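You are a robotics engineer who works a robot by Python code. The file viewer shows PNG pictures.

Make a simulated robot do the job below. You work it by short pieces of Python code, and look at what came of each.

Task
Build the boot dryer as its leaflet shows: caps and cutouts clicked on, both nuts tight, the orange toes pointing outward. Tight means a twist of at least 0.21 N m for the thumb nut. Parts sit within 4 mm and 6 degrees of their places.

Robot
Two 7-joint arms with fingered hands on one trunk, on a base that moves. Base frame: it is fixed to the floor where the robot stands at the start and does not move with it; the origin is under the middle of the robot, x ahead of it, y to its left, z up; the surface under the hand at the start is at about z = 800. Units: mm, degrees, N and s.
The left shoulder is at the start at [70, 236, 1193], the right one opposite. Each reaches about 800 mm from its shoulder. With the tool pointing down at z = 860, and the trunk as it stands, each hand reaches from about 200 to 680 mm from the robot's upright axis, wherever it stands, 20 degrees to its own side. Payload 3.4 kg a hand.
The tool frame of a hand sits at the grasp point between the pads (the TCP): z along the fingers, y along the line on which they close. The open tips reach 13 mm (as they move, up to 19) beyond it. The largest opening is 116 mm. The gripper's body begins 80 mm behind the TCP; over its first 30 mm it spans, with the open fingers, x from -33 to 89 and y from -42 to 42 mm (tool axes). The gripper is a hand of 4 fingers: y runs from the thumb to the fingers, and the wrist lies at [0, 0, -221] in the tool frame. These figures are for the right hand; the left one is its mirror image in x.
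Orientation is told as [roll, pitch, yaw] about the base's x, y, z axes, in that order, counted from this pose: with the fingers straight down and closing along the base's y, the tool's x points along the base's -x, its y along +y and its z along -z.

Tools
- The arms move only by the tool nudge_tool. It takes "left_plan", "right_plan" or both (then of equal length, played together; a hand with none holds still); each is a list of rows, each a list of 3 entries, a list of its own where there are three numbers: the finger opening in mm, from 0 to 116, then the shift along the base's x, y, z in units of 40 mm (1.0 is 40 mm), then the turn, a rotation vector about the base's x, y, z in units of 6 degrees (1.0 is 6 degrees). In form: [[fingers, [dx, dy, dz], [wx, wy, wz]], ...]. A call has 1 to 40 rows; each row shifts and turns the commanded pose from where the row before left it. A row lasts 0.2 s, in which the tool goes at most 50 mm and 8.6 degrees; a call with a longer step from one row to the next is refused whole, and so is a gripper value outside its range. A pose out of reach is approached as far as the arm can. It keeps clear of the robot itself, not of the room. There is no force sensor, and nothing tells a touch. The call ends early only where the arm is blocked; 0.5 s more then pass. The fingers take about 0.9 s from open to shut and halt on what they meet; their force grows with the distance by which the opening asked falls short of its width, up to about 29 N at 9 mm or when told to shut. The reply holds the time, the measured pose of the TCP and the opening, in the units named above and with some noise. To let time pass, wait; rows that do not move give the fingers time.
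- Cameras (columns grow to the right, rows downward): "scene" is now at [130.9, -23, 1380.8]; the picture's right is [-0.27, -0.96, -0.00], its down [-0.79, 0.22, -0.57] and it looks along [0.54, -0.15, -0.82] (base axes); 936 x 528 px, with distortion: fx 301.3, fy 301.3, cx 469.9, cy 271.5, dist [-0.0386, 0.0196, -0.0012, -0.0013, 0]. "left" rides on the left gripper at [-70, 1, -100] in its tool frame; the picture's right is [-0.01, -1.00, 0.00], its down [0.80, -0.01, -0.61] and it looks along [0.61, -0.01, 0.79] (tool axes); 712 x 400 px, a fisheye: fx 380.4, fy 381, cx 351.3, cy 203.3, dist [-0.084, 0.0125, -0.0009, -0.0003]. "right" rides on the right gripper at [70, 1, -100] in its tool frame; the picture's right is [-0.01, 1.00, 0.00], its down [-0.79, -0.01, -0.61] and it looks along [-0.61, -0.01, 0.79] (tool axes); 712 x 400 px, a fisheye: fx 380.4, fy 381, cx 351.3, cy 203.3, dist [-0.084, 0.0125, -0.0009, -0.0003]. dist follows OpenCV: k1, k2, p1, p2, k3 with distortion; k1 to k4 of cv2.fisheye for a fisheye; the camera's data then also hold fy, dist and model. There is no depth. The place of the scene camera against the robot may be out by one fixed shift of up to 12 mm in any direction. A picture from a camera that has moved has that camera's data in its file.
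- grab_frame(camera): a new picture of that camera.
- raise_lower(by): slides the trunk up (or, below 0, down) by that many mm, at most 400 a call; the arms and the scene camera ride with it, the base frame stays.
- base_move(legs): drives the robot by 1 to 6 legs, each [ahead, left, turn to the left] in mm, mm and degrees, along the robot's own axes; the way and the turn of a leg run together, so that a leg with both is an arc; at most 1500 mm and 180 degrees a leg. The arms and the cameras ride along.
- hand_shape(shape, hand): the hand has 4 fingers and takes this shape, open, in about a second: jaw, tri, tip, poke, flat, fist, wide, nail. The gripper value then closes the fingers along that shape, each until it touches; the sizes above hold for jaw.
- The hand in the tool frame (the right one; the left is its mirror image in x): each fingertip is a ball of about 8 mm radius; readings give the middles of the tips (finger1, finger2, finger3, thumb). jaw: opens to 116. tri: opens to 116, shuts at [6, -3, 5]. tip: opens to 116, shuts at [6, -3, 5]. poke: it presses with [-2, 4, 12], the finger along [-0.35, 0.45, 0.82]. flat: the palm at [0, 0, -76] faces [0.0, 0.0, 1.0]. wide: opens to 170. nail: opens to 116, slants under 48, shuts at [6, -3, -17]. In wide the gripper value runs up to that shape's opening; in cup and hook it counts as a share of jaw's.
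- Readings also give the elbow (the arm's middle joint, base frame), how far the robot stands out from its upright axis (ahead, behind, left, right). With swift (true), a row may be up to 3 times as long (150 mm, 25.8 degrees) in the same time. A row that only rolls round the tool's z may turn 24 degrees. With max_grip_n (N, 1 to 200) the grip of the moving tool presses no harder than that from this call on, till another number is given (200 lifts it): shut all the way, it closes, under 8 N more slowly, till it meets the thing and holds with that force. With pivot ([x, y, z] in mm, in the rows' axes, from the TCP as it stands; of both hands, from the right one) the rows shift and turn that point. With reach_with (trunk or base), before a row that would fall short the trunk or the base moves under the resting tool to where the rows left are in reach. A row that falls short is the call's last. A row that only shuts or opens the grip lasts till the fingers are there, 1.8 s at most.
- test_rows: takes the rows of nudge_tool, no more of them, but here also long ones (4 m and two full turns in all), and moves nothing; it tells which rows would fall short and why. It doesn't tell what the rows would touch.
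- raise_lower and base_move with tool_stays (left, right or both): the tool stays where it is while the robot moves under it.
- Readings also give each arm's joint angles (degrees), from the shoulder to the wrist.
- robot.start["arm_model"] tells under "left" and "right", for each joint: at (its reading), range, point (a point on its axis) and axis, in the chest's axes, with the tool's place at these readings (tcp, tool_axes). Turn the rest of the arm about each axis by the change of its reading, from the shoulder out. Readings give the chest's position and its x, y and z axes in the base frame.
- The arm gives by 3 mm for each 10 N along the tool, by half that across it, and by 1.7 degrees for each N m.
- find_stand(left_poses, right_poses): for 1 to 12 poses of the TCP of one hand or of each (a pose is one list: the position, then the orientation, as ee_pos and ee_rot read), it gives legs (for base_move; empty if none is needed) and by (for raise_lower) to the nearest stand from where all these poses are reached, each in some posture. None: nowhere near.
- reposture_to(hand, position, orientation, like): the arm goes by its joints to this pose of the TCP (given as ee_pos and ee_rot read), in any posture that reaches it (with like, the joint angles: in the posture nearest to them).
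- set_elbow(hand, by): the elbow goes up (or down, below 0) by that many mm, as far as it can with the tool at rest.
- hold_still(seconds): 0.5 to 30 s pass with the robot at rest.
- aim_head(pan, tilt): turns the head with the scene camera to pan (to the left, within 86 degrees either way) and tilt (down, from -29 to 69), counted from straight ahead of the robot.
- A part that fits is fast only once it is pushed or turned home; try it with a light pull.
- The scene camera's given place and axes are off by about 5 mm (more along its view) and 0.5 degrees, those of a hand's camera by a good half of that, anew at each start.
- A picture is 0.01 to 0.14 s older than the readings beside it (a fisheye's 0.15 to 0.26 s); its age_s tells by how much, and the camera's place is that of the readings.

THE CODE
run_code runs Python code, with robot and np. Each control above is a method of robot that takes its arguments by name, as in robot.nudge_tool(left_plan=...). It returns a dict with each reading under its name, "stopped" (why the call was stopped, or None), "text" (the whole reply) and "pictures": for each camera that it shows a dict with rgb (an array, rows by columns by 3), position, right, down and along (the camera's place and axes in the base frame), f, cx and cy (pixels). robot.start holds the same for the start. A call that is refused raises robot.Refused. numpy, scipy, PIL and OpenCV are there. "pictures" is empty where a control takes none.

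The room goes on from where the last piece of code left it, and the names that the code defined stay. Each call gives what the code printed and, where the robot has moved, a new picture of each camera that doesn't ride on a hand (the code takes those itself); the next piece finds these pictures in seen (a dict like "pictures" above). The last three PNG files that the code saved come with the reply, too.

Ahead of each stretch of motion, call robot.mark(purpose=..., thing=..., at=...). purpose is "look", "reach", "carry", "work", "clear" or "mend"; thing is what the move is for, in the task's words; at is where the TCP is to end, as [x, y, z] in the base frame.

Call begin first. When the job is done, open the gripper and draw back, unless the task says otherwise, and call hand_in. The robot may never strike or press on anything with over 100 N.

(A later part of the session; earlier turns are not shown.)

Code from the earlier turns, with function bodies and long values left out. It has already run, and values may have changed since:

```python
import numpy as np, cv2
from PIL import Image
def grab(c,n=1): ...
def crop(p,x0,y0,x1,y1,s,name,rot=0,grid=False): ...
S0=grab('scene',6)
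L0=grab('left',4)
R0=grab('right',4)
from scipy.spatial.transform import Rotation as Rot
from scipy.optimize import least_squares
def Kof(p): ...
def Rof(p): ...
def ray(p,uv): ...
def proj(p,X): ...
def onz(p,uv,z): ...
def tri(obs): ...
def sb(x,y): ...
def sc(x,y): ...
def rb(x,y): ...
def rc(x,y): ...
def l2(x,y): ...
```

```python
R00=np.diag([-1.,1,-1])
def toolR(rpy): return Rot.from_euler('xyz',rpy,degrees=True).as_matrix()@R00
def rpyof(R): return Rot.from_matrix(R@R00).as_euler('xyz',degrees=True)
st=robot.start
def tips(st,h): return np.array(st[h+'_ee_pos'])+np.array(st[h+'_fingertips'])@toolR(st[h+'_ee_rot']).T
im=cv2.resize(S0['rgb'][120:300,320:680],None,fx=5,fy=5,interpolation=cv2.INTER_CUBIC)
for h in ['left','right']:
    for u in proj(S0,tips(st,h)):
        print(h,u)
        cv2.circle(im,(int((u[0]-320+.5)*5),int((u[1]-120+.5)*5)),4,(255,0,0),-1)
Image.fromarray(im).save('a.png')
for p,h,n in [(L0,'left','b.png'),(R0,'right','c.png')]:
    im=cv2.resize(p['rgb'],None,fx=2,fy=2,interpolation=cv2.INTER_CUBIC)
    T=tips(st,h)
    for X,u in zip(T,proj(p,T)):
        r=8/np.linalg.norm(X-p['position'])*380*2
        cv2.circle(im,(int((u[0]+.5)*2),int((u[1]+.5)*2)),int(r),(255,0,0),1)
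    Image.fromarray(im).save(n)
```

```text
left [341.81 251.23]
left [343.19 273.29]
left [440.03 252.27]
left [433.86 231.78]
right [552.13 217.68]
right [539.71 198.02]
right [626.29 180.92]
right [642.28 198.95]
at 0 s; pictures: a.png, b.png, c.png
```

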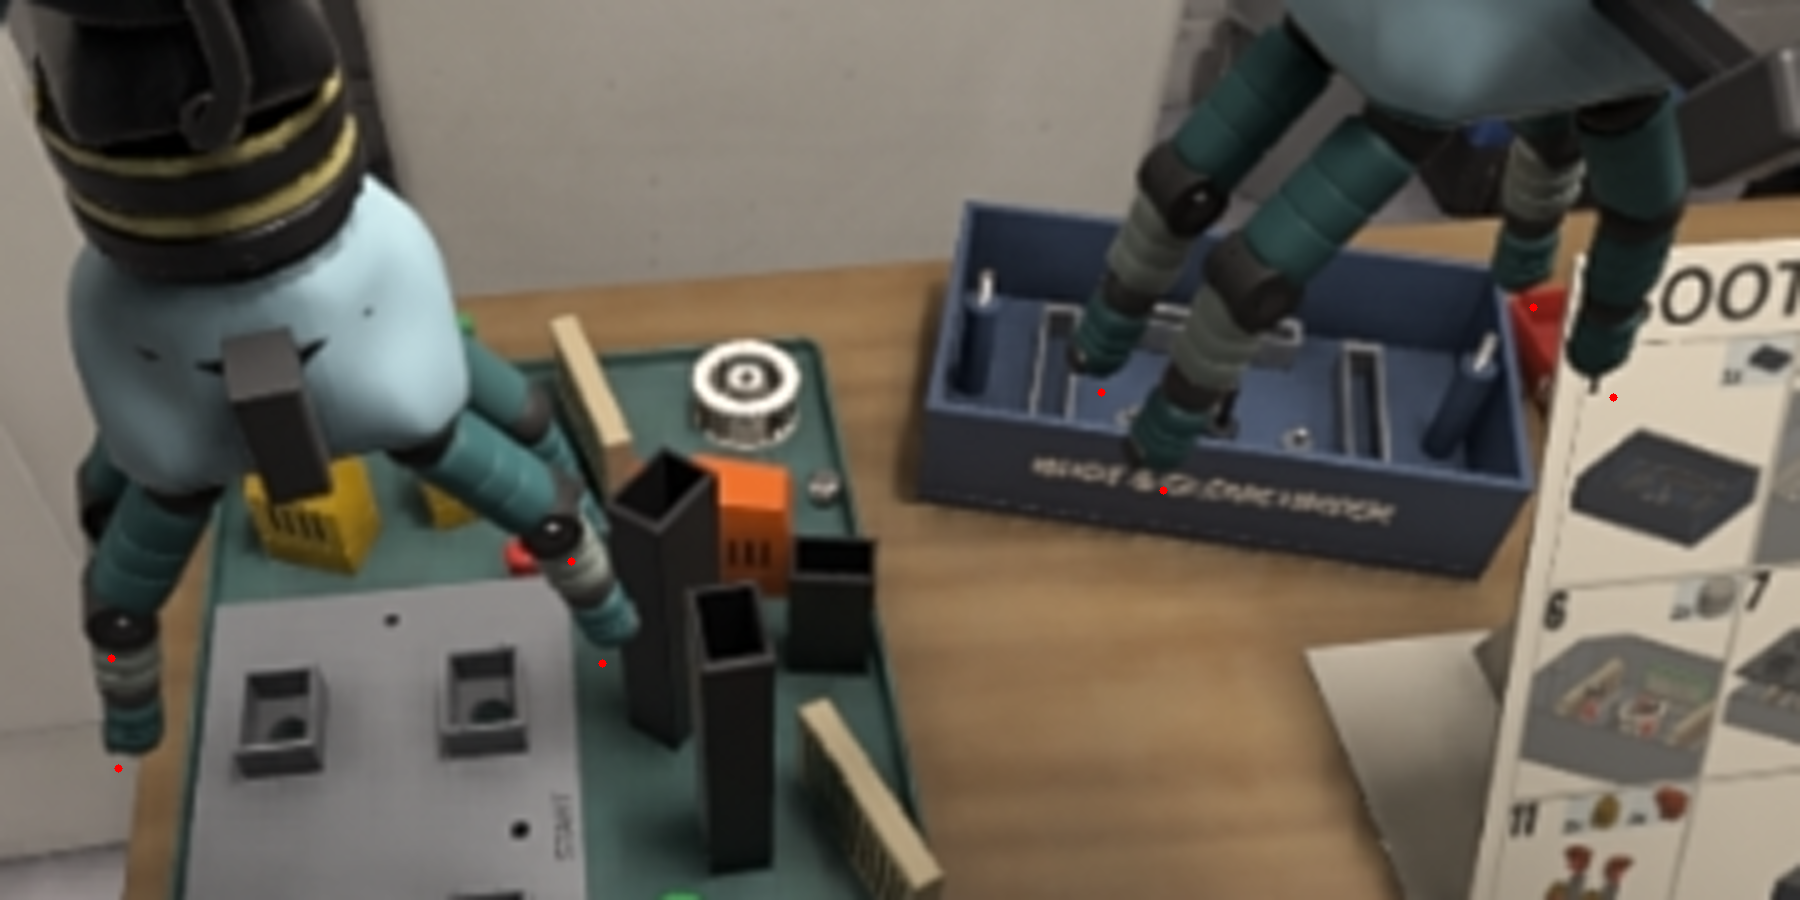

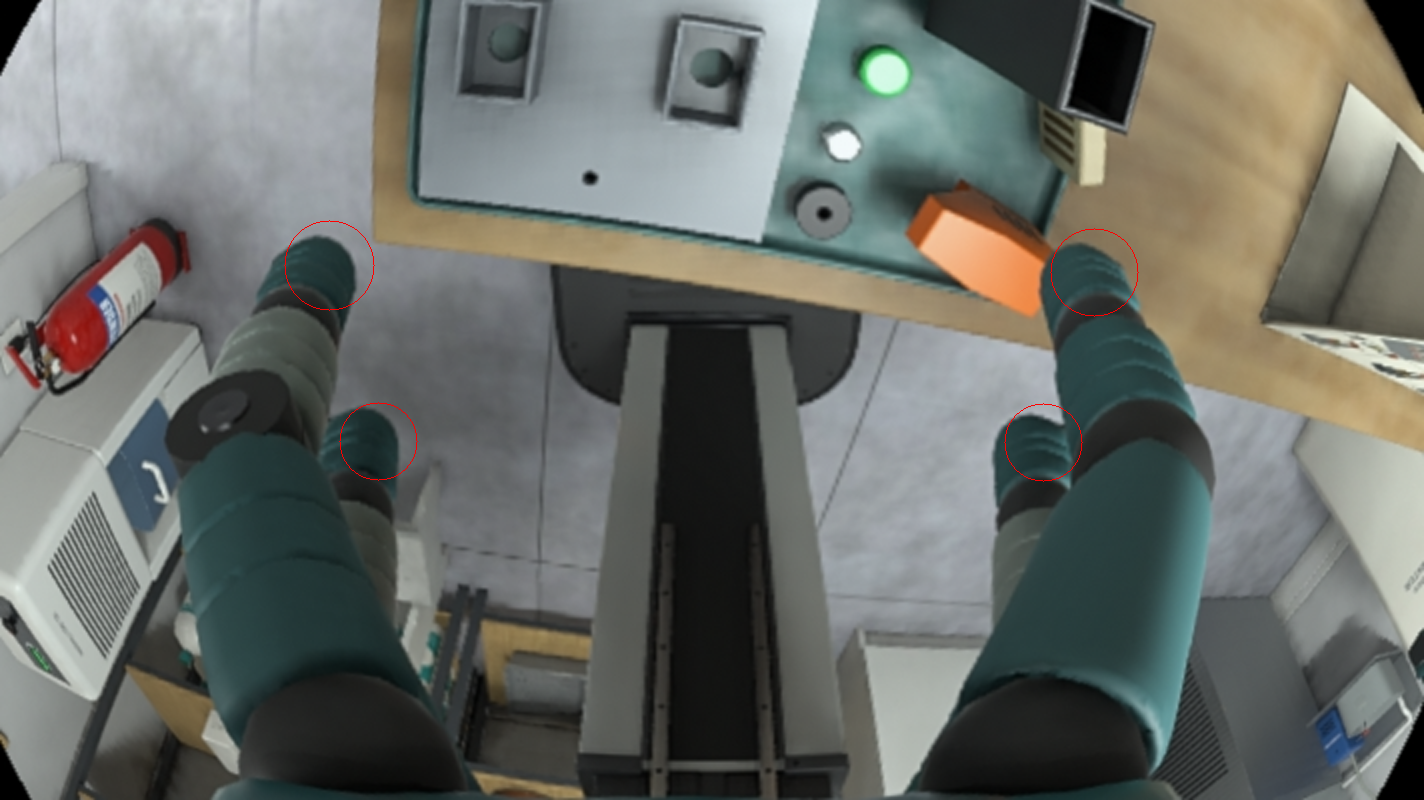

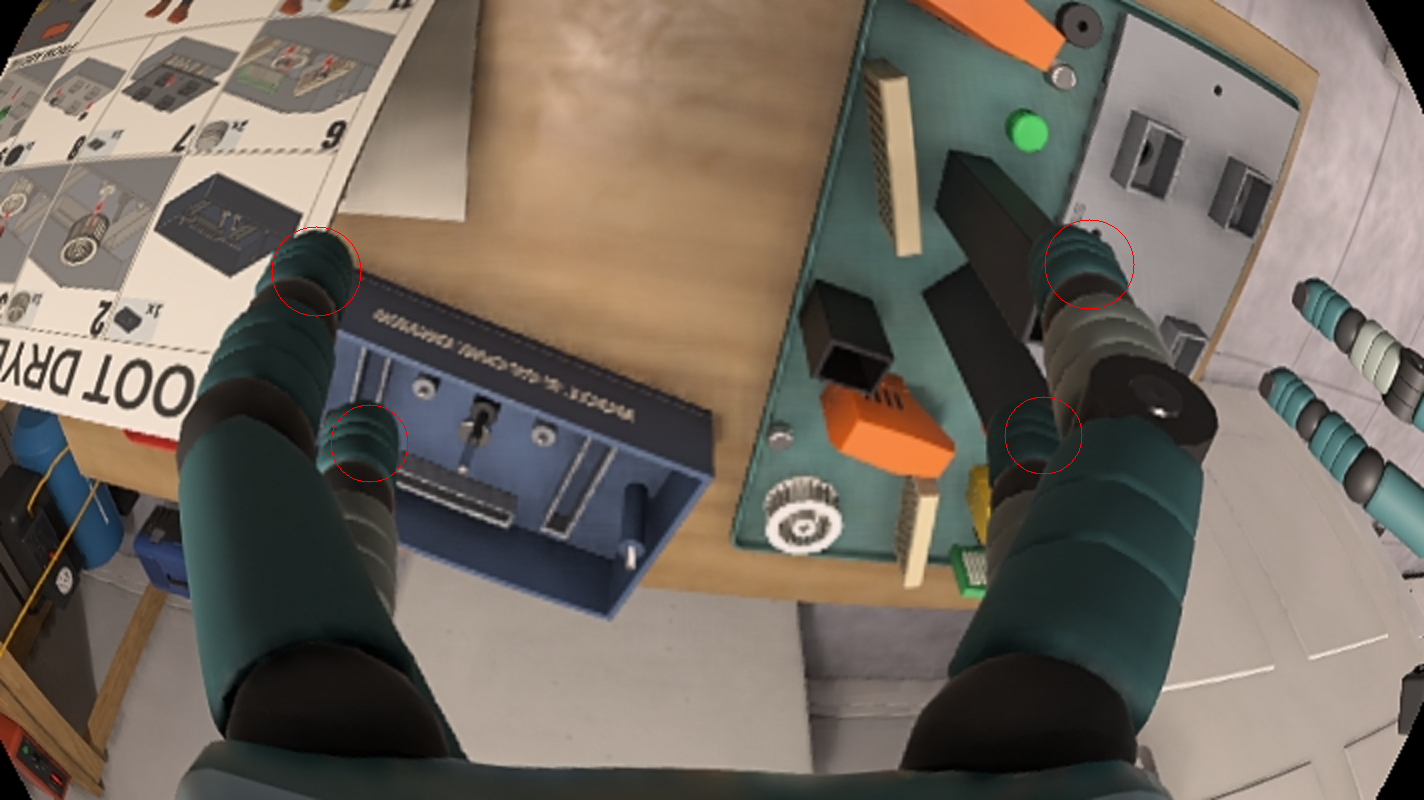

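```python
CAL={'scene':np.zeros(6),'left':np.zeros(6),'right':np.zeros(6)}
def corr(p,c):
    q=dict(p); R=Rof(p); q['position']=np.array(p['position'])+R@c[:3]
    R2=R@Rot.from_rotvec(np.radians(c[3:])).as_matrix()
    q['right'],q['down'],q['along']=R2.T
    return q
S0['cam']='scene';L0['cam']='left';R0['cam']='right'
pts0=[[(S0,sb(741,1066)),(R0,rb(591,1483)),(L0,l2(824,213))],
[(S0,sb(397,1103)),(R0,rb(255,1324)),(L0,l2(590,177))],
[(S0,sb(757,862)),(R0,rb(725,1218)),(L0,l2(885,70))],
[(S0,sb(737,970)),(R0,rb(640,1355)),(L0,l2(842,142))],
[(S0,sb(927,342)),(R0,rb(1349,452))],[(S0,sb(835,212)),(R0,rb(1290,229))],[(S0,sc(220,275)),(R0,rc(452,250))],
[(S0,sc(124,492)),(R0,rc(165,570))],[(S0,sc(188,162)),(R0,rc(527,68))],[(S0,sc(108,638)),(R0,rc(172,797))],
[(S0,sc(716,540)),(R0,rc(1177,872))],[(S0,sb(985,452)),(R0,rb(1222,700))],[(S0,sb(1072,806)),(R0,rb(1090,1346))],
[(S0,sb(886,368)),(R0,rb(1155,500))],[(S0,(334.5,385)),(R0,l2(1318,72)),(L0,l2(374,240))],[(S0,sb(868,553)),(L0,l2(1128,132))]]
TL,TR=tips(st,'left'),tips(st,'right')
def sa(x,y): return (320+x/5-.5,120+y/5-.5)
known=[(S0,sa(132,730),TL[1]),(S0,sa(610,620),TL[2]),(S0,sa(1160,443),TR[0]),(S0,sa(1100,350),TR[1]),(S0,sa(1525,265),TR[2]),(S0,sa(1600,345),TR[3])]
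X0=np.array([tri(o)[0] for o in pts0])
def res(v):
    C={'scene':v[:6],'left':v[6:12],'right':v[12:18]}; X=v[18:].reshape(-1,3); r=[]
    cc={id(p):corr(p,C[p['cam']]) for p in (S0,L0,R0)}
    for o,x in zip(pts0,X):
        for p,uv in o: r+=list((proj(cc[id(p)],x)[0]-uv)/0.5)
    for p,uv,x in known: r+=list((proj(cc[id(p)],x)[0]-uv)/1.5)
    r+=list(v[:3]/9)+list(v[3:6]/.5)+list(v[6:9]/2)+list(v[9:12]/.3)+list(v[12:15]/2)+list(v[15:18]/.3)
    return np.array(r)
s=least_squares(res,np.r_[np.zeros(18),X0.ravel()],loss='soft_l1')
print(s.x[:18].reshape(3,6)); print(s.x[18:].reshape(-1,3)); print(np.abs(s.fun).max())
CAL['scene']=s.x[:6].copy()
Sc=corr(S0,CAL['scene'])
for n,uv,z in [('edge',(334.5,385),800),('edge',(600,356),800),('edge',(780,332),800),('back',(420,179),800),('back',(690,160),800),('leg',(413,427),0),
 ('FR',sc(1090,612),865),('BR',sc(1040,272),865),('FRb',sc(1005,765),800),('leaf',(612,319.5),800),('leaf',(791,297.5),800),('leafback',(581,249),800),
 ('tray',sb(112,1222),810),('tray',sb(1115,1110),810),('tray',sb(920,168),810)]:
    print(n,onz(Sc,uv,z))
for z in (1000,1050,1100): print(z,onz(Sc,(635,170.5),z),onz(Sc,(867,151),z))
```

```text
[[-2.53  9.49 -7.09 -0.36  0.08  0.85]
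 [ 0.68 -0.97  1.42  0.07  0.32 -0.06]
 [ 1.61  0.4  -0.11 -0.02  0.21 -0.09]]
[[ 345.28  -45.07  822.32]
 [ 363.12   64.63  824.16]
 [ 417.92  -69.6   816.86]
 [ 380.35  -51.95  817.28]
 [ 646.9  -206.51  811.45]
 [ 718.08 -185.99  829.37]
 [ 695.03 -308.29  886.56]
 [ 631.24 -253.93  866.28]
 [ 780.63 -332.72  866.58]
 [ 630.42 -254.33  802.17]
 [ 580.59 -437.87  841.84]
 [ 529.73 -190.    869.75]
 [ 387.49 -171.45  858.3 ]
 [ 586.19 -168.35  867.67]
 [ 324.87  192.46  799.62]
 [ 436.7  -115.79  955.38]]
2.020000326444631
edge [324.51 191.75 800.  ]
edge [ 231.93 -313.1   800.  ]
edge [ 167.37 -697.54  800.  ]
back [857.56 -76.58 800.  ]
back [ 705.   -910.06  800.  ]
leg [340.86 173.36   0.  ]
FR [ 502.13 -512.95  865.  ]
BR [ 644.34 -585.82  865.  ]
FRb [ 499.12 -510.95  800.  ]
leaf [ 294.42 -377.58  800.  ]
leaf [ 224.9  -789.06  800.  ]
leafback [ 483.87 -405.13  800.  ]
tray [355.41 160.83 810.  ]
tray [ 299.57 -159.27  810.  ]
tray [ 756.5  -238.78  810.  ]
1000 [ 506.67 -472.46 1000.  ] [ 418.66 -960.59 1000.  ]
1050 [ 455.99 -412.78 1050.  ] [ 379.52 -836.9  1050.  ]
1100 [ 405.3 -353.1 1100. ] [ 340.38 -713.2  1100.  ]
at 0 s; pictures: none, as the robot has not moved
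```

```python
d=ray(L0,l2(620,402))[0]; t=(-265-L0['position'][0])/d[0]; P=L0['position']+t*d; print('base rear',P)
for uv in [(553,275),(860,320),(556,330),(575,380),(620,402),(800,403),(840,385),(858,350)]: print(uv,onz(L0,l2(*uv),P[2]))
for n,uv in [('wall',(560,625)),('wall',(860,632)),('cab',(200,330)),('cab',(440,470)),('door',(1300,440)),('door',(1200,600)),('wall',(85,170))]: print(n,onz(L0,l2(*uv),0))
poses=[[718,-186,830,0,0,0],[770,0,850,0,0,0],[760,80,840,0,0,0],[345,-45,820,0,0,0],[690,-447,850,0,0,-27],[585,-535,885,0,0,-27],[670,-480,1060,0,0,-27],[470,50,840,0,0,0]]
try:
    r=robot.find_stand(left_poses=poses); print(r['text'])
except Exception as e: print(e)
crop(S0,320,330,760,440,4,'a.png',grid=20)
```

```text
base rear [-265.    146.59  163.59]
(553, 275) [-29.77 235.42 163.59]
(860, 320) [-103.75 -230.19  163.59]
(556, 330) [-126.19  239.68  163.59]
(575, 380) [-221.15  217.73  163.59]
(620, 402) [-265.    146.59  163.59]
(800, 403) [-264.47 -148.97  163.59]
(840, 385) [-227.28 -211.99  163.59]
(858, 350) [-158.94 -233.63  163.59]
wall [-1115.13   376.73     0.  ]
wall [-1143.42  -412.61     0.  ]
cab [-197.99 1105.06    0.  ]
cab [-574.51  576.93    0.  ]
door [ -499.09 -1648.73     0.  ]
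door [-1169.29 -1607.12     0.  ]
wall [ 231.16 1347.43    0.  ]
legs: None
by: None
at 0 s; pictures: scene, a.png
```

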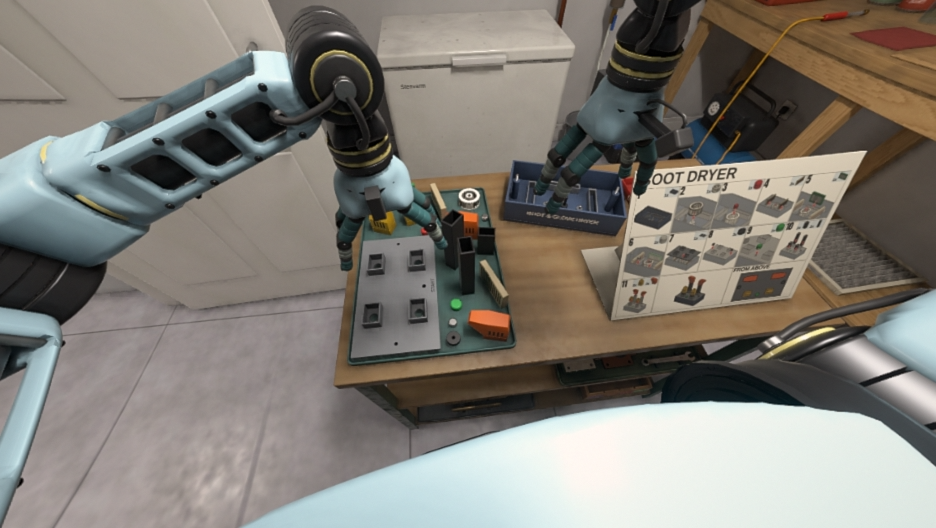

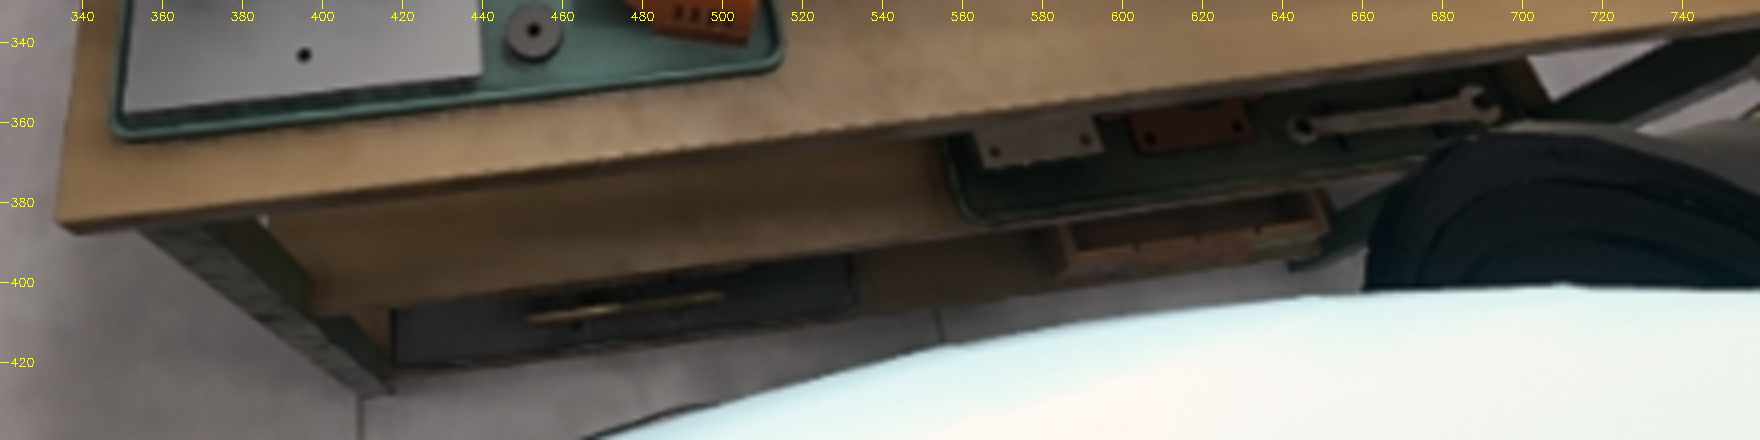

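```python
print('sliver',onz(Sc,(480,433),165),onz(Sc,(450,440),165))
AM=st['arm_model']
def fk(h,q,pts=False):
    m=AM[h]; R=np.eye(3); t=np.zeros(3); P=[];A=[]
    for i in range(7):
        a=np.array(m['axis'][i]); a=a/np.linalg.norm(a); p=np.array(m['point'][i])
        P.append(R@p+t);A.append(R@a)
        Ri=Rot.from_rotvec(a*np.radians(q[i]-m['at'][i])).as_matrix()
        t=R@(p-Ri@p)+t; R=R@Ri
    T=R@np.array(m['tcp'])+t; RR=R@np.array(m['tool_axes']).T
    return (T,RR,np.array(P),np.array(A)) if pts else (T,RR)
def Rz(a): return Rot.from_euler('z',a,degrees=True).as_matrix()
def ik(h,pos,R,stand,q0,zc=1193):
    Rb=Rz(stand[2]); c=np.array([stand[0],stand[1],zc])
    pl=Rb.T@(np.array(pos)-c); Rl=Rb.T@R
    lo,hi=np.array(AM[h]['range']).T
    def f(q):
        T,RR=fk(h,q); return np.r_[T-pl,Rot.from_matrix(RR@Rl.T).as_rotvec()*300,(q-q0)*0.01]
    s=least_squares(f,np.clip(q0,lo+3,hi-3),bounds=(lo+2,hi-2))
    e=np.linalg.norm(s.fun[:6]); P=fk(h,s.x,True)[2]@Rb.T+c
    return s.x,e,P
nU=np.array([0.9836,-0.1805]); nV=np.array([0.1805,0.9836])
for hd,u,v in [(-100.4,40,-20),(-85,15,-85),(-70,-10,-130)]:
    xy=u*nU+v*nV; stand=(xy[0],xy[1],hd); print(stand)
    for P_ in poses+[[790,90,830,0,0,0],[400,-140,850,0,0,0]]:
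        q,e,P=ik('left',P_[:3],toolR([0,0,-100]),stand,np.array([20,60,-60,70,-60,80,0.]))
        print(P_[:3],q.round(),round(e,1),'elbow',P[3].round(),'d',np.linalg.norm(P[5]-P[1]).round())
```

```text
sliver [226.72 -77.75 165.  ] [235.69  31.53 165.  ]
(np.float64(35.734), np.float64(-26.892), -100.4)
[718, -186, 830] [  66.  125. -117.   78.  -61.   50. -151.] 0.0 elbow [ 515.  -52. 1236.] d 485.0
[770, 0, 850] [  94.  145. -112.   62.  -86.   70. -170.] 24.0 elbow [ 470.   36. 1168.] d 525.0
[760, 80, 840] [ -60.   74. -102.   39.  -99.  -73.  -52.] 0.0 elbow [ 525.  -94. 1147.] d 563.0
[345, -45, 820] [  42.  140. -145.  142. -162.   13.  -56.] 56.5 elbow [ 470.  -21. 1323.] d 244.0
[690, -447, 850] [  27.   88.  -52.   50.  -75.   69. -131.] 0.0 elbow [ 519. -215. 1171.] d 547.0
[585, -535, 885] [  44.   80.  -51.   62.  -94.   81. -110.] 0.0 elbow [ 506. -244. 1155.] d 524.0
[670, -480, 1060] [  -9.  109.   -6.   51.  -66.   90. -128.] 0.0 elbow [ 505. -224. 1272.] d 545.0
[470, 50, 840] [ -13.  107. -130.  127.  -82.  -51. -119.] 0.0 elbow [ 521. -180. 1255.] d 312.0
[790, 90, 830] [  90.  145. -122.   58.  -82.   60. -170.] 74.2 elbow [ 469.   39. 1179.] d 533.0
[400, -140, 850] [  50.  145. -124.  142. -110.   30.  -94.] 47.9 elbow [ 461.    2. 1315.] d 244.0
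(np.float64(-0.588499999999998), np.float64(-86.3135), -85)
[718, -186, 830] [  43.  108.  -95.   72.  -54.   50. -155.] 0.0 elbow [ 505.  -66. 1234.] d 500.0
[770, 0, 850] [  99.  129. -113.   59.  -90.   72. -170.] 29.9 elbow [ 458.   34. 1158.] d 530.0
[760, 80, 840] [  94.  136. -115.   64.  -90.   66. -170.] 59.6 elbow [ 433.   63. 1168.] d 520.0
[345, -45, 820] [  48.  142. -145.  142. -162.   18.  -72.] 35.8 elbow [ 408.   51. 1312.] d 244.0
[690, -447, 850] [  56.   68.  -62.   41.  -95.   78. -135.] 0.0 elbow [ 495. -221. 1135.] d 561.0
[585, -535, 885] [  63.   63.  -64.   56. -101.   85. -114.] 0.0 elbow [ 484. -249. 1138.] d 536.0
[670, -480, 1060] [  90.   66.  -66.   42. -109.  106. -132.] 0.0 elbow [ 492. -244. 1205.] d 559.0
[470, 50, 840] [  23.  137. -133.  124. -134.  -11.  -90.] 0.0 elbow [ 436.  -25. 1355.] d 321.0
[790, 90, 830] [  96.  133. -118.   58.  -90.   64. -170.] 78.2 elbow [ 445.   50. 1162.] d 532.0
[400, -140, 850] [  47.  137. -111.  142. -109.   35.  -98.] 37.3 elbow [ 435.   25. 1308.] d 244.0
(np.float64(-33.301), np.float64(-126.063), -70)
[718, -186, 830] [  25.   88.  -54.   59.  -76.   65. -153.] 0.0 elbow [ 478.  -41. 1172.] d 531.0
[770, 0, 850] [ 112.  108. -126.   52.  -90.   72. -170.] 36.7 elbow [ 447.   31. 1154.] d 544.0
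[760, 80, 840] [ 100.  116. -119.   58.  -90.   67. -170.] 62.6 elbow [ 423.   66. 1162.] d 533.0
[345, -45, 820] [  61.  143. -131.  142. -126.   37. -113.] 28.8 elbow [ 321.  131. 1276.] d 244.0
[690, -447, 850] [  73.   39.  -66.   11. -106.   78. -149.] 14.9 elbow [ 432. -264. 1136.] d 580.0
[585, -535, 885] [  78.   36.  -80.   29.  -97.   83. -127.] 0.0 elbow [ 421. -281. 1148.] d 573.0
[670, -480, 1060] [  98.   36.  -71.   11. -112.   99. -146.] 13.3 elbow [ 423. -279. 1234.] d 580.0
[470, 50, 840] [  48.  145. -117.  122.  -79.   30. -158.] 0.0 elbow [ 323.  108. 1322.] d 330.0
[790, 90, 830] [ 104.  113. -125.   53.  -90.   64. -170.] 82.8 elbow [ 432.   53. 1157.] d 543.0
[400, -140, 850] [  45.  125.  -94.  142. -108.   45.  -98.] 15.1 elbow [ 404.   65. 1287.] d 244.0
at 0 s; pictures: none, as the robot has not moved
```

```python
for ps_ in ([[690,-447,850,0,0,-27],[585,-535,885,0,0,-27],[670,-480,1060,0,0,-27]],[[690,-447,850,0,0,-27],[585,-535,885,0,0,-27],[718,-186,830,0,0,0]],[[690,-447,850,0,0,-27],[585,-535,885,0,0,-27],[718,-186,830,0,0,0],[380,-50,820,0,0,0]]):
    print(robot.find_stand(left_poses=ps_)['text']); 
    print('R',robot.find_stand(right_poses=ps_)['text'])
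tg={'wheel':[718,-186,825],'filter':[770,10,850],'yel':[660,70,840],'hid':[760,80,820],'nut':[345,-45,820],'orange':[350,-135,850],'heater':[420,-150,845],'lid':[470,50,835],'slot':[690,-447,850],'studR':[585,-535,885],'top':[670,-480,1080]}
def feas(stand,zc,pos,yaws=range(-120,241,30)):
    out=[]
    for y in yaws:
        ok=False
        for q0 in ([40,90,-80,80,-80,70,y-60],[70,120,-110,110,-110,40,y-60],[10,110,-40,110,-70,70,y-60]):
            q,e,P=ik('left',pos,toolR([0,0,y]),stand,np.array(q0,float),zc)
            if e<1: ok=True;break
        out.append('#' if ok else '.')
    return ''.join(out),q.round(),P[3].round()
for hd,u,v,zc in [(-100.4,45,-20,1290),(-85,15,-85,1240),(-85,15,-85,1300)]:
    xy=u*nU+v*nV; stand=(xy[0],xy[1],hd); print(stand,zc)
    for n,P_ in tg.items(): print(' ',n,*feas(stand,zc,P_,[-60,0,60,120,180,90]))
```

```text
legs: [[1050.0, -675.0, 0.0], [0.0, 0.0, 30.0]]
by: 0.0
R legs: [[0.0, -150.0, 0.0], [0.0, 0.0, 30.0]]
by: 0.0
legs: [[0.0, -150.0, 0.0], [0.0, 0.0, -90.0]]
by: -100.0
R legs: [[0.0, -150.0, 0.0], [0.0, 0.0, 60.0]]
by: -100.0
legs: [[0.0, -150.0, 0.0], [0.0, 0.0, -90.0]]
by: 0.0
R legs: [[0.0, -150.0, 0.0], [0.0, 0.0, 60.0]]
by: 0.0
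(np.float64(40.652), np.float64(-27.7945), -100.4) 1290
  wheel ###### [  67.  103. -145.   64.  -23.   33.   19.] [ 537. -135. 1286.]
  filter ###### [-64.  70. -53.  30.  35.  56. -25.] [ 524.  -86. 1223.]
  yel ###### [ -33.   82. -111.   71.   85.   53.  -65.] [ 532. -141. 1240.]
  hid ...... [-59.  52. -23.  11.  -3.  58. -23.] [ 491.  -37. 1175.]
  nut ###### [   1.   86. -114.  134.  -30.  -53.   31.] [ 530. -175. 1246.]
  orange ...... [ -1. 100. -93. 142.  -7. -42.  15.] [ 532. -185. 1307.]
  heater ###### [ -3. 109. -91. 135.  -8. -27.  18.] [ 525. -188. 1350.]
  lid ###### [  -9.   89. -125.  114.  -66.  -49.   67.] [ 534. -165. 1263.]
  slot ###### [ 38.  72. -74.  30. -67.  61.  50.] [ 495. -256. 1208.]
  studR ###### [ 52.  72. -75.  51. -85.  66.  77.] [ 493. -271. 1228.]
  top ###### [ 60.  91. -59.  57. -91.  92.  67.] [ 526. -211. 1292.]
(np.float64(-0.588499999999998), np.float64(-86.3135), -85) 1240
  wheel ###### [  41.  100. -101.   65.  -46.   44.   30.] [ 513.  -92. 1251.]
  filter .##### [-23.  86. -98.  29.  36.  61. -24.] [ 509.  -86. 1196.]
  yel ###### [  83.  140. -129.   73.  -68.   51.    8.] [ 417.   79. 1246.]
  hid ...... [-53.  66. -16.  11. -20.  64. -20.] [ 481.  -34. 1147.]
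  nut ...... [-15. 105. -96. 142. -33. -41.  19.] [ 512. -118. 1284.]
  orange ...... [ -9. 114. -79. 142.   3. -26.  -4.] [ 504. -127. 1322.]
  heater ###### [  65.  134. -126.  141. -127.   44.  102.] [ 440.   49. 1297.]
  lid ###### [  27.  123. -137.  118.  -97.  -14.   68.] [ 473.  -32. 1350.]
  slot ###### [ 59.  62. -77.  29. -84.  71.  49.] [ 480. -248. 1168.]
  studR ###### [ 65.  61. -77.  51. -94.  76.  74.] [ 478. -259. 1180.]
  top ###### [  88.   69.  -71.   45. -103.  102.   60.] [ 496. -236. 1246.]
(np.float64(-0.588499999999998), np.float64(-86.3135), -85) 1300
  wheel ###### [ 22.  88. -92.  53. -33.  40.  21.] [ 514. -122. 1264.]
  filter ...... [-37.  68. -17.  11. -38.  62. -11.] [ 486.  -67. 1193.]
  yel .##### [  -5.   89. -120.   63.   58.   43.  -54.] [ 512.  -92. 1273.]
  hid ...... [-40.  65. -51.  11.   4.  56. -23.] [ 471.  -38. 1183.]
  nut ###### [   7.   94. -114.  131.  -26.  -40.   14.] [ 514.  -98. 1289.]
  orange ...##. [  65.  112. -145.  140. -162.   42.  143.] [ 491.  -19. 1316.]
  heater ###### [  82.  129. -145.  131. -136.   45.  104.] [ 450.   47. 1297.]
  lid ###### [  32.  106. -145.  109.  -79.  -22.   58.] [ 503.  -57. 1340.]
  slot ...... [  50.   49.  -42.   11. -111.   68.   41.] [ 449. -278. 1193.]
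  studR ###### [ 61.  53. -80.  39. -91.  69.  69.] [ 457. -281. 1216.]
  top ###### [ 79.  70. -71.  47. -99.  94.  61.] [ 499. -228. 1286.]
at 0 s; pictures: scene
```

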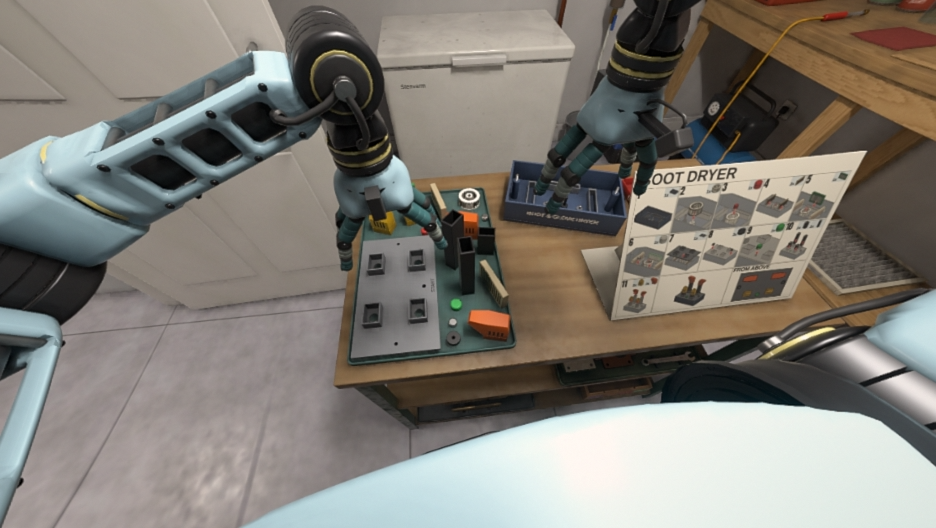

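```python
print('door',onz(Sc,(190,308),0),onz(Sc,(345,291),0),onz(Sc,(0,295),0))
from scipy.interpolate import CubicSpline, PchipInterpolator
from scipy.spatial.transform import Slerp
ST=dict(robot.start); GRIP={'left':116,'right':116}
def upd(r):
    global ST
    ST=r; return r
def pose(h='left',r=None):
    r=r or ST; return np.array(r[h+'_ee_pos'],float),toolR(r[h+'_ee_rot'])
def mkrows(p0,R0_,wps,grip,vmax=42,wmax=8.0,ease=True,blend=25,g0=None,nmin=1):
    """wps: list of (pos,rpy or None); rpy as continuous euler; returns rows"""
    P=[np.array(p0,float)]; Rs=[R0_]
    for p,r in wps:
        P.append(np.array(p,float)); Rs.append(Rs[-1] if r is None else (toolR(r) if np.shape(r)==(3,) else r))
    # dense polyline, in units of rows
    pp=[P[0]];rv=[];dp=[]
    for i in range(len(P)-1):
        w=Rot.from_matrix(Rs[i+1]@Rs[i].T).as_rotvec(degrees=True); d=P[i+1]-P[i]
        n=max(np.linalg.norm(d)/vmax,np.linalg.norm(w)/wmax,1e-3); m=max(1,int(np.ceil(n*20)))
        for k in range(m): dp.append(np.r_[d/m,w/m,n/m])
    dp=np.array(dp)
    if blend and len(P)>2:
        k=np.hanning(blend+2)[1:-1]; k/=k.sum()
        dp=np.array([np.convolve(dp[:,j],k) for j in range(7)]).T
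    s=np.r_[0,np.cumsum(dp[:,6])]; pos=np.vstack([P[0],P[0]+np.cumsum(dp[:,:3],0)])
    RR=[Rot.from_matrix(Rs[0])]
    for w in dp[:,3:6]: RR.append(Rot.from_rotvec(w,degrees=True)*RR[-1])
    tot=s[-1]
    if ease and tot>1.5:
        N=int(np.ceil(tot+1.1)); N=max(N,3,nmin); v=np.ones(N); v[0]=.5; v[-1]=.4
    else: N=max(int(np.ceil(tot)),nmin); v=np.ones(N)
    ss=np.cumsum(v)/v.sum()*tot
    rows=[];pc=P[0];Rc=Rs[0]
    for j,x in enumerate(ss):
        pn=np.array([np.interp(x,s,pos[:,a]) for a in range(3)]); i=min(np.searchsorted(s,x),len(RR)-1); Rn=RR[i].as_matrix()
        if j==N-1: pn=P[-1];Rn=Rs[-1]
        w=Rot.from_matrix(Rn@Rc.T).as_rotvec(degrees=True)
        rows.append([float(grip),[float(a) for a in (pn-pc)/40],[float(a) for a in w/6]]); pc=pn;Rc=Rn
    return rows
def show(r,h='left'):
    print('t',r['t'],'stop',r['stopped'],'|pos',r[h+'_ee_pos'],'rot',r[h+'_ee_rot'],'w',r[h+'_gripper_width'],'\n  q',r[h+'_joint angles'],'elb',r[h+'_elbow'],'chest',r['chest position'])
p0,R0_=pose()
rows=mkrows(p0,R0_,[((430,280,1080),(0,0,25)),((280,540,1100),(0,0,55)),((20,610,1100),(0,0,80))],116,vmax=46,blend=60)
print(len(rows)); print(robot.test_rows(left_plan=rows)['text'])
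```

```text
door [1216.92 1195.2     0.  ] [1090.18  403.39    0.  ] [1575.91 2114.6     0.  ]
20
left hand would fall short: row 19, 20 (row 19: joint 2, 6 at its end (1 is at the shoulder); short by 11.0 mm and 1.0 degrees; another posture of the arm reaches the last pose; with reach_with the robot looks for a place from which the rows are in reach)
left fingertips at the last pose, as now bent (base frame): [[-43.0, 643.0, 1095.0], [-50.0, 605.0, 1095.0], [80.0, 582.0, 1096.0], [87.0, 620.0, 1096.0]]
at 0 s; pictures: scene
```

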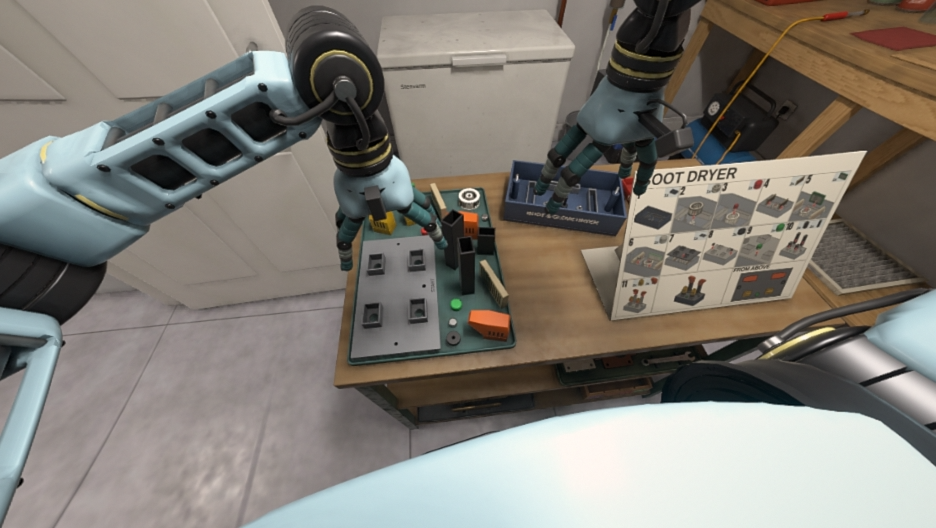

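```python
H='right'
def show(r,h='right'):
    print('t',r['t'],'stop',r['stopped'],'|pos',r[h+'_ee_pos'],'rot',r[h+'_ee_rot'],'w',r[h+'_gripper_width'],'\n  q',r[h+'_joint angles'],'elb',r[h+'_elbow'],'chest',r['chest position'])
def pose(h='right',r=None):
    r=r or ST; return np.array(r[h+'_ee_pos'],float),toolR(r[h+'_ee_rot'])
PICS={}
def snap(name,c='right',n=4):
    acc=None;ps=[];Rs=[];ee=[];er=[];tp=[]
    for i in range(n):
        r=robot.grab_frame(camera=c); p=dict(r["pictures"][c])
        acc=p['rgb'].astype(np.float32) if acc is None else acc+p['rgb']
        ps.append(p['position']);Rs.append(Rof(p))
        if 'right_ee_pos' in r: ee.append(r['right_ee_pos']);er.append(r['right_ee_rot']);tp.append(r['right_fingertips'])
    p['rgb']=np.clip(acc/n+.5,0,255).astype(np.uint8); p['position']=np.mean(ps,0)
    p['right'],p['down'],p['along']=Rot.from_matrix(Rs).mean().as_matrix().T
    p['cam']=c; p['spread']=np.std(ps,0)
    if ee: p['ee']=np.mean(ee,0); p['eR']=Rot.from_matrix([toolR(x) for x in er]).mean().as_matrix(); p['tips']=np.mean(tp,0)
    PICS[name]=p; return p
def save(p,name,s=2,rot=0): crop(p,0,0,p['rgb'].shape[1],p['rgb'].shape[0],s,name,rot=rot,grid=50)
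p0,R0_=pose()
rows=mkrows(p0,R0_,[((570,-140,1070),(0,0,35))],116)
t=robot.test_rows(right_plan=rows)['text']; print(t)
if 'short' not in t.split('\n')[0] or 'no row' in t.lower():
    robot.mark(purpose='reach',thing='fan wheel',at=[570,-140,1070])
    r=upd(robot.nudge_tool(right_plan=rows)); show(r)
    p=snap('r1'); print(p['spread'],p.keys()); save(p,'a.png')
    print(robot.grab_frame(camera='right')['text'])
```

```text
right hand would fall short: row 6, 7 (row 6: joint 1, 2 at its end (1 is at the shoulder); short by 31.0 mm and 4.0 degrees; another posture of the arm reaches the last pose; with reach_with the robot looks for a place from which the rows are in reach)
right fingertips at the last pose, as now bent (base frame): [[516.0, -96.0, 1065.0], [547.0, -74.0, 1065.0], [623.0, -182.0, 1065.0], [591.0, -204.0, 1065.0]]
at 0 s; pictures: scene
```

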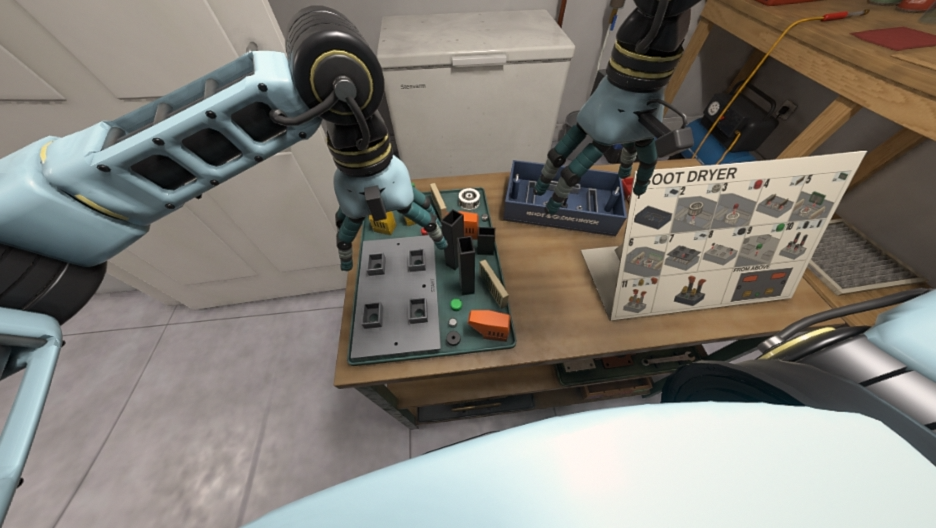

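```python
H='left'
def show(r,h='left'):
    print('t',r['t'],'stop',r['stopped'],'|pos',r[h+'_ee_pos'],'rot',r[h+'_ee_rot'],'w',r[h+'_gripper_width'],'\n  q',r[h+'_joint angles'],'elb',r[h+'_elbow'],'chest',r['chest position'])
def pose(h='left',r=None):
    r=r or ST; return np.array(r[h+'_ee_pos'],float),toolR(r[h+'_ee_rot'])
def snap(name,c='left',n=4):
    acc=None;ps=[];Rs=[];ee=[];er=[];tp=[]
    for i in range(n):
        r=robot.grab_frame(camera=c); p=dict(r["pictures"][c])
        acc=p['rgb'].astype(np.float32) if acc is None else acc+p['rgb']
        ps.append(p['position']);Rs.append(Rof(p))
        if 'left_ee_pos' in r: ee.append(r['left_ee_pos']);er.append(r['left_ee_rot']);tp.append(r['left_fingertips'])
    p['rgb']=np.clip(acc/n+.5,0,255).astype(np.uint8); p['position']=np.mean(ps,0)
    p['right'],p['down'],p['along']=Rot.from_matrix(Rs).mean().as_matrix().T
    p['cam']=c; p['spread']=np.std(ps,0)
    if ee: p['ee']=np.mean(ee,0); p['eR']=Rot.from_matrix([toolR(x) for x in er]).mean().as_matrix(); p['tips']=np.mean(tp,0)
    PICS[name]=p; return p
p0,R0_=pose()
rows=mkrows(p0,R0_,[((490,300,1075),(0,0,30)),((320,600,1080),(0,0,60))],116,vmax=46,blend=100)
t=robot.test_rows(left_plan=rows)['text']; print(len(rows),t)
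if 'would fall short' not in t:
    robot.mark(purpose='reach',thing='fan wheel',at=[320,600,1080])
    r=upd(robot.nudge_tool(left_plan=rows)); show(r)
    print(robot.grab_frame(camera='left')['text'])
    S1=snap('S1','scene',6); print(S1['spread'])
    crop(S1,330,160,540,380,7,'b.png',grid=20)
```

```text
16 every row is in reach
left fingertips at the last pose, as now bent (base frame): [[271.0, 652.0, 1075.0], [252.0, 619.0, 1075.0], [366.0, 553.0, 1075.0], [385.0, 586.0, 1075.0]]
t 4.5 stop None |pos [319.3, 602.8, 1078.1] rot [-0.1, 0.0, 59.7] w 115.8 
  q [91.3, 101.1, -72.1, 88.4, -90.9, 109.1, -43.2] elb [42.4, 511.3, 1200.2] chest [0.8, 0.4, 1193.3]
taken
[0. 0. 0.]
at 5 s; pictures: scene, b.png
```

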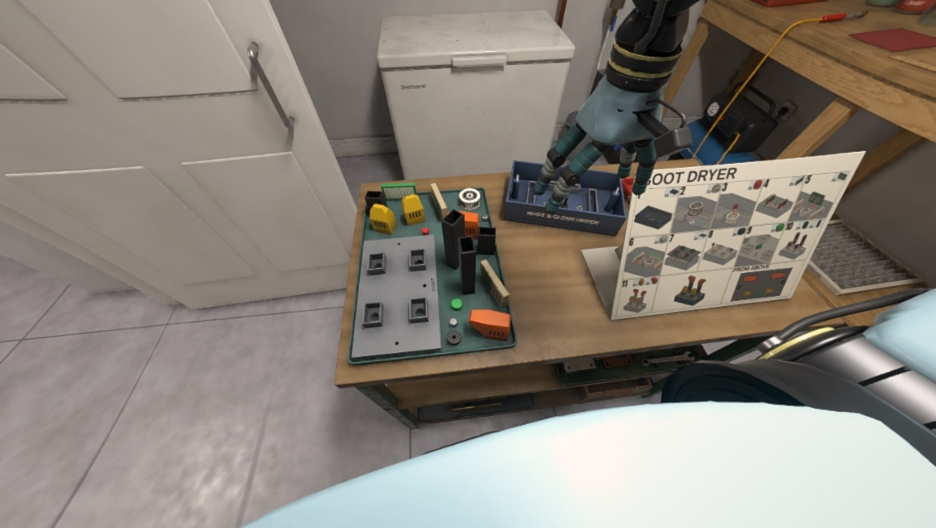

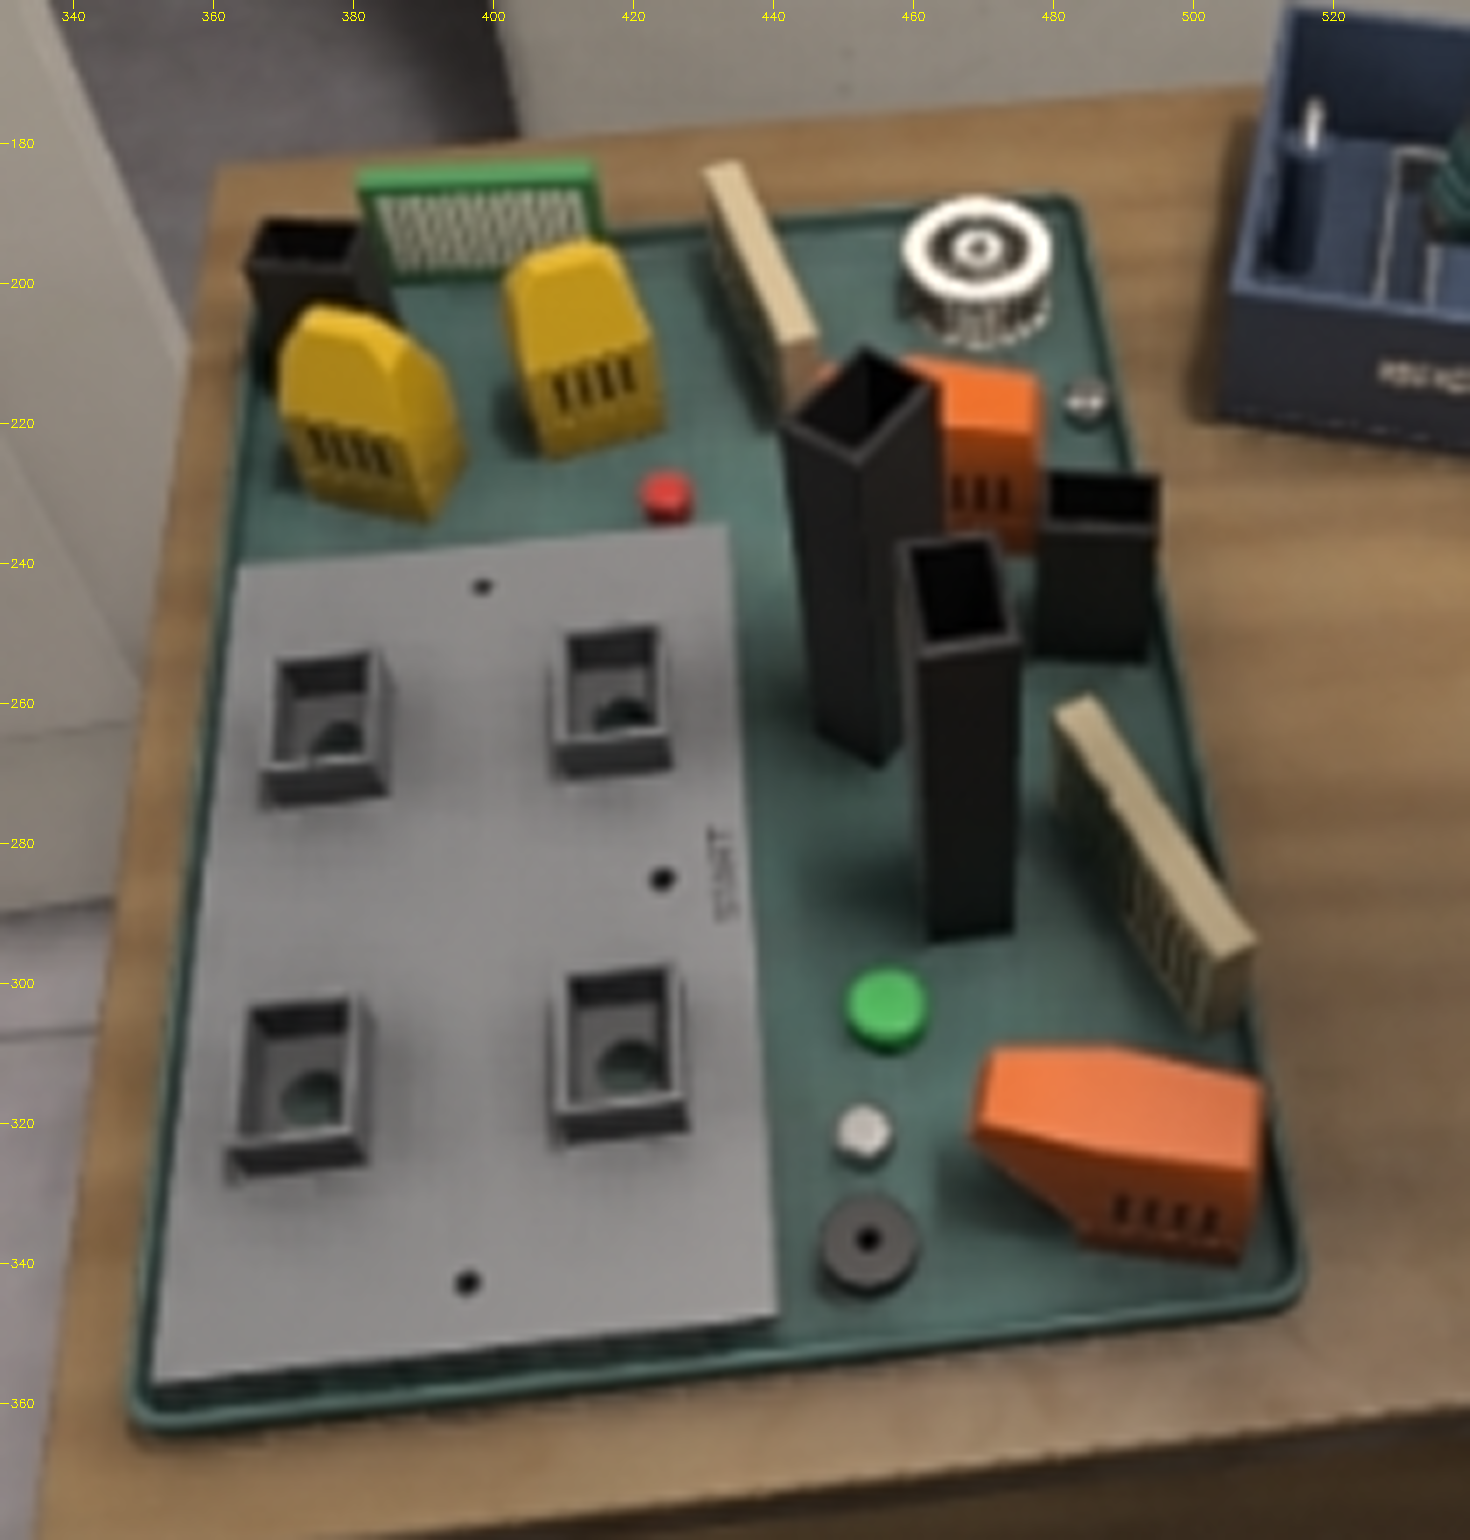

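```python
r=robot.grab_frame(camera='left'); print(r.keys()); p=r['pictures']['left']; print(p['position'],p['along']*100,p['right']*100)
for i in range(4):
    r=robot.test_rows(left_plan=[[116,[0,0,0],[0,0,0]]]); 
print(r.keys())
for i in range(3):
    r=upd(robot.hold_still(seconds=0.5)); p=robot.grab_frame(camera='left')['pictures']['left']
    print(r['left_ee_pos'],r['left_ee_rot'],r['robot x, y, heading'],r['left_joint angles'],p['position'],p['along']*100,p['right']*100, toolR(r['left_ee_rot']).T@(p['position']-r['left_ee_pos']))
print(r['stands out'])
p=snap('l1'); save(p,'a.png')
```

```text
dict_keys(['stopped', 'text', 'taken', 'pictures'])
[ 354.2  664.2 1179.4] [-30.05 -52.68 -79.5 ] [ 86.83 -49.61   0.04]
dict_keys(['stopped', 'text', 'every row is in reach', 'left fingertips at the last pose, as now bent (base frame)', 'pictures'])
[319.5, 602.7, 1078.1] [-0.1, 0.0, 59.7] [-2.2, 1.0, -0.0] [91.3, 101.0, -72.1, 88.4, -90.9, 109.1, -43.2] [ 354.4  664.1 1179.5] [-30.08 -52.68 -79.49] [ 86.82 -49.63   0.04] [ -70.62    0.67 -101.4 ]
[319.5, 602.7, 1078.1] [-0.1, 0.0, 59.7] [-2.2, 1.0, -0.0] [91.3, 101.0, -72.1, 88.4, -90.9, 109.1, -43.2] [ 354.4  664.1 1179.4] [-30.09 -52.69 -79.49] [ 86.82 -49.63   0.04] [ -70.62    0.67 -101.3 ]
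[319.5, 602.7, 1078.1] [-0.1, 0.0, 59.7] [-2.2, 1.0, -0.0] [91.3, 101.0, -72.1, 88.4, -90.9, 109.1, -43.2] [ 354.4  664.1 1179.4] [-30.08 -52.69 -79.49] [ 86.82 -49.63   0.04] [ -70.62    0.67 -101.3 ]
[432.0, 263.0, 690.0, 510.0]
at 6 s; pictures: scene, a.png
```

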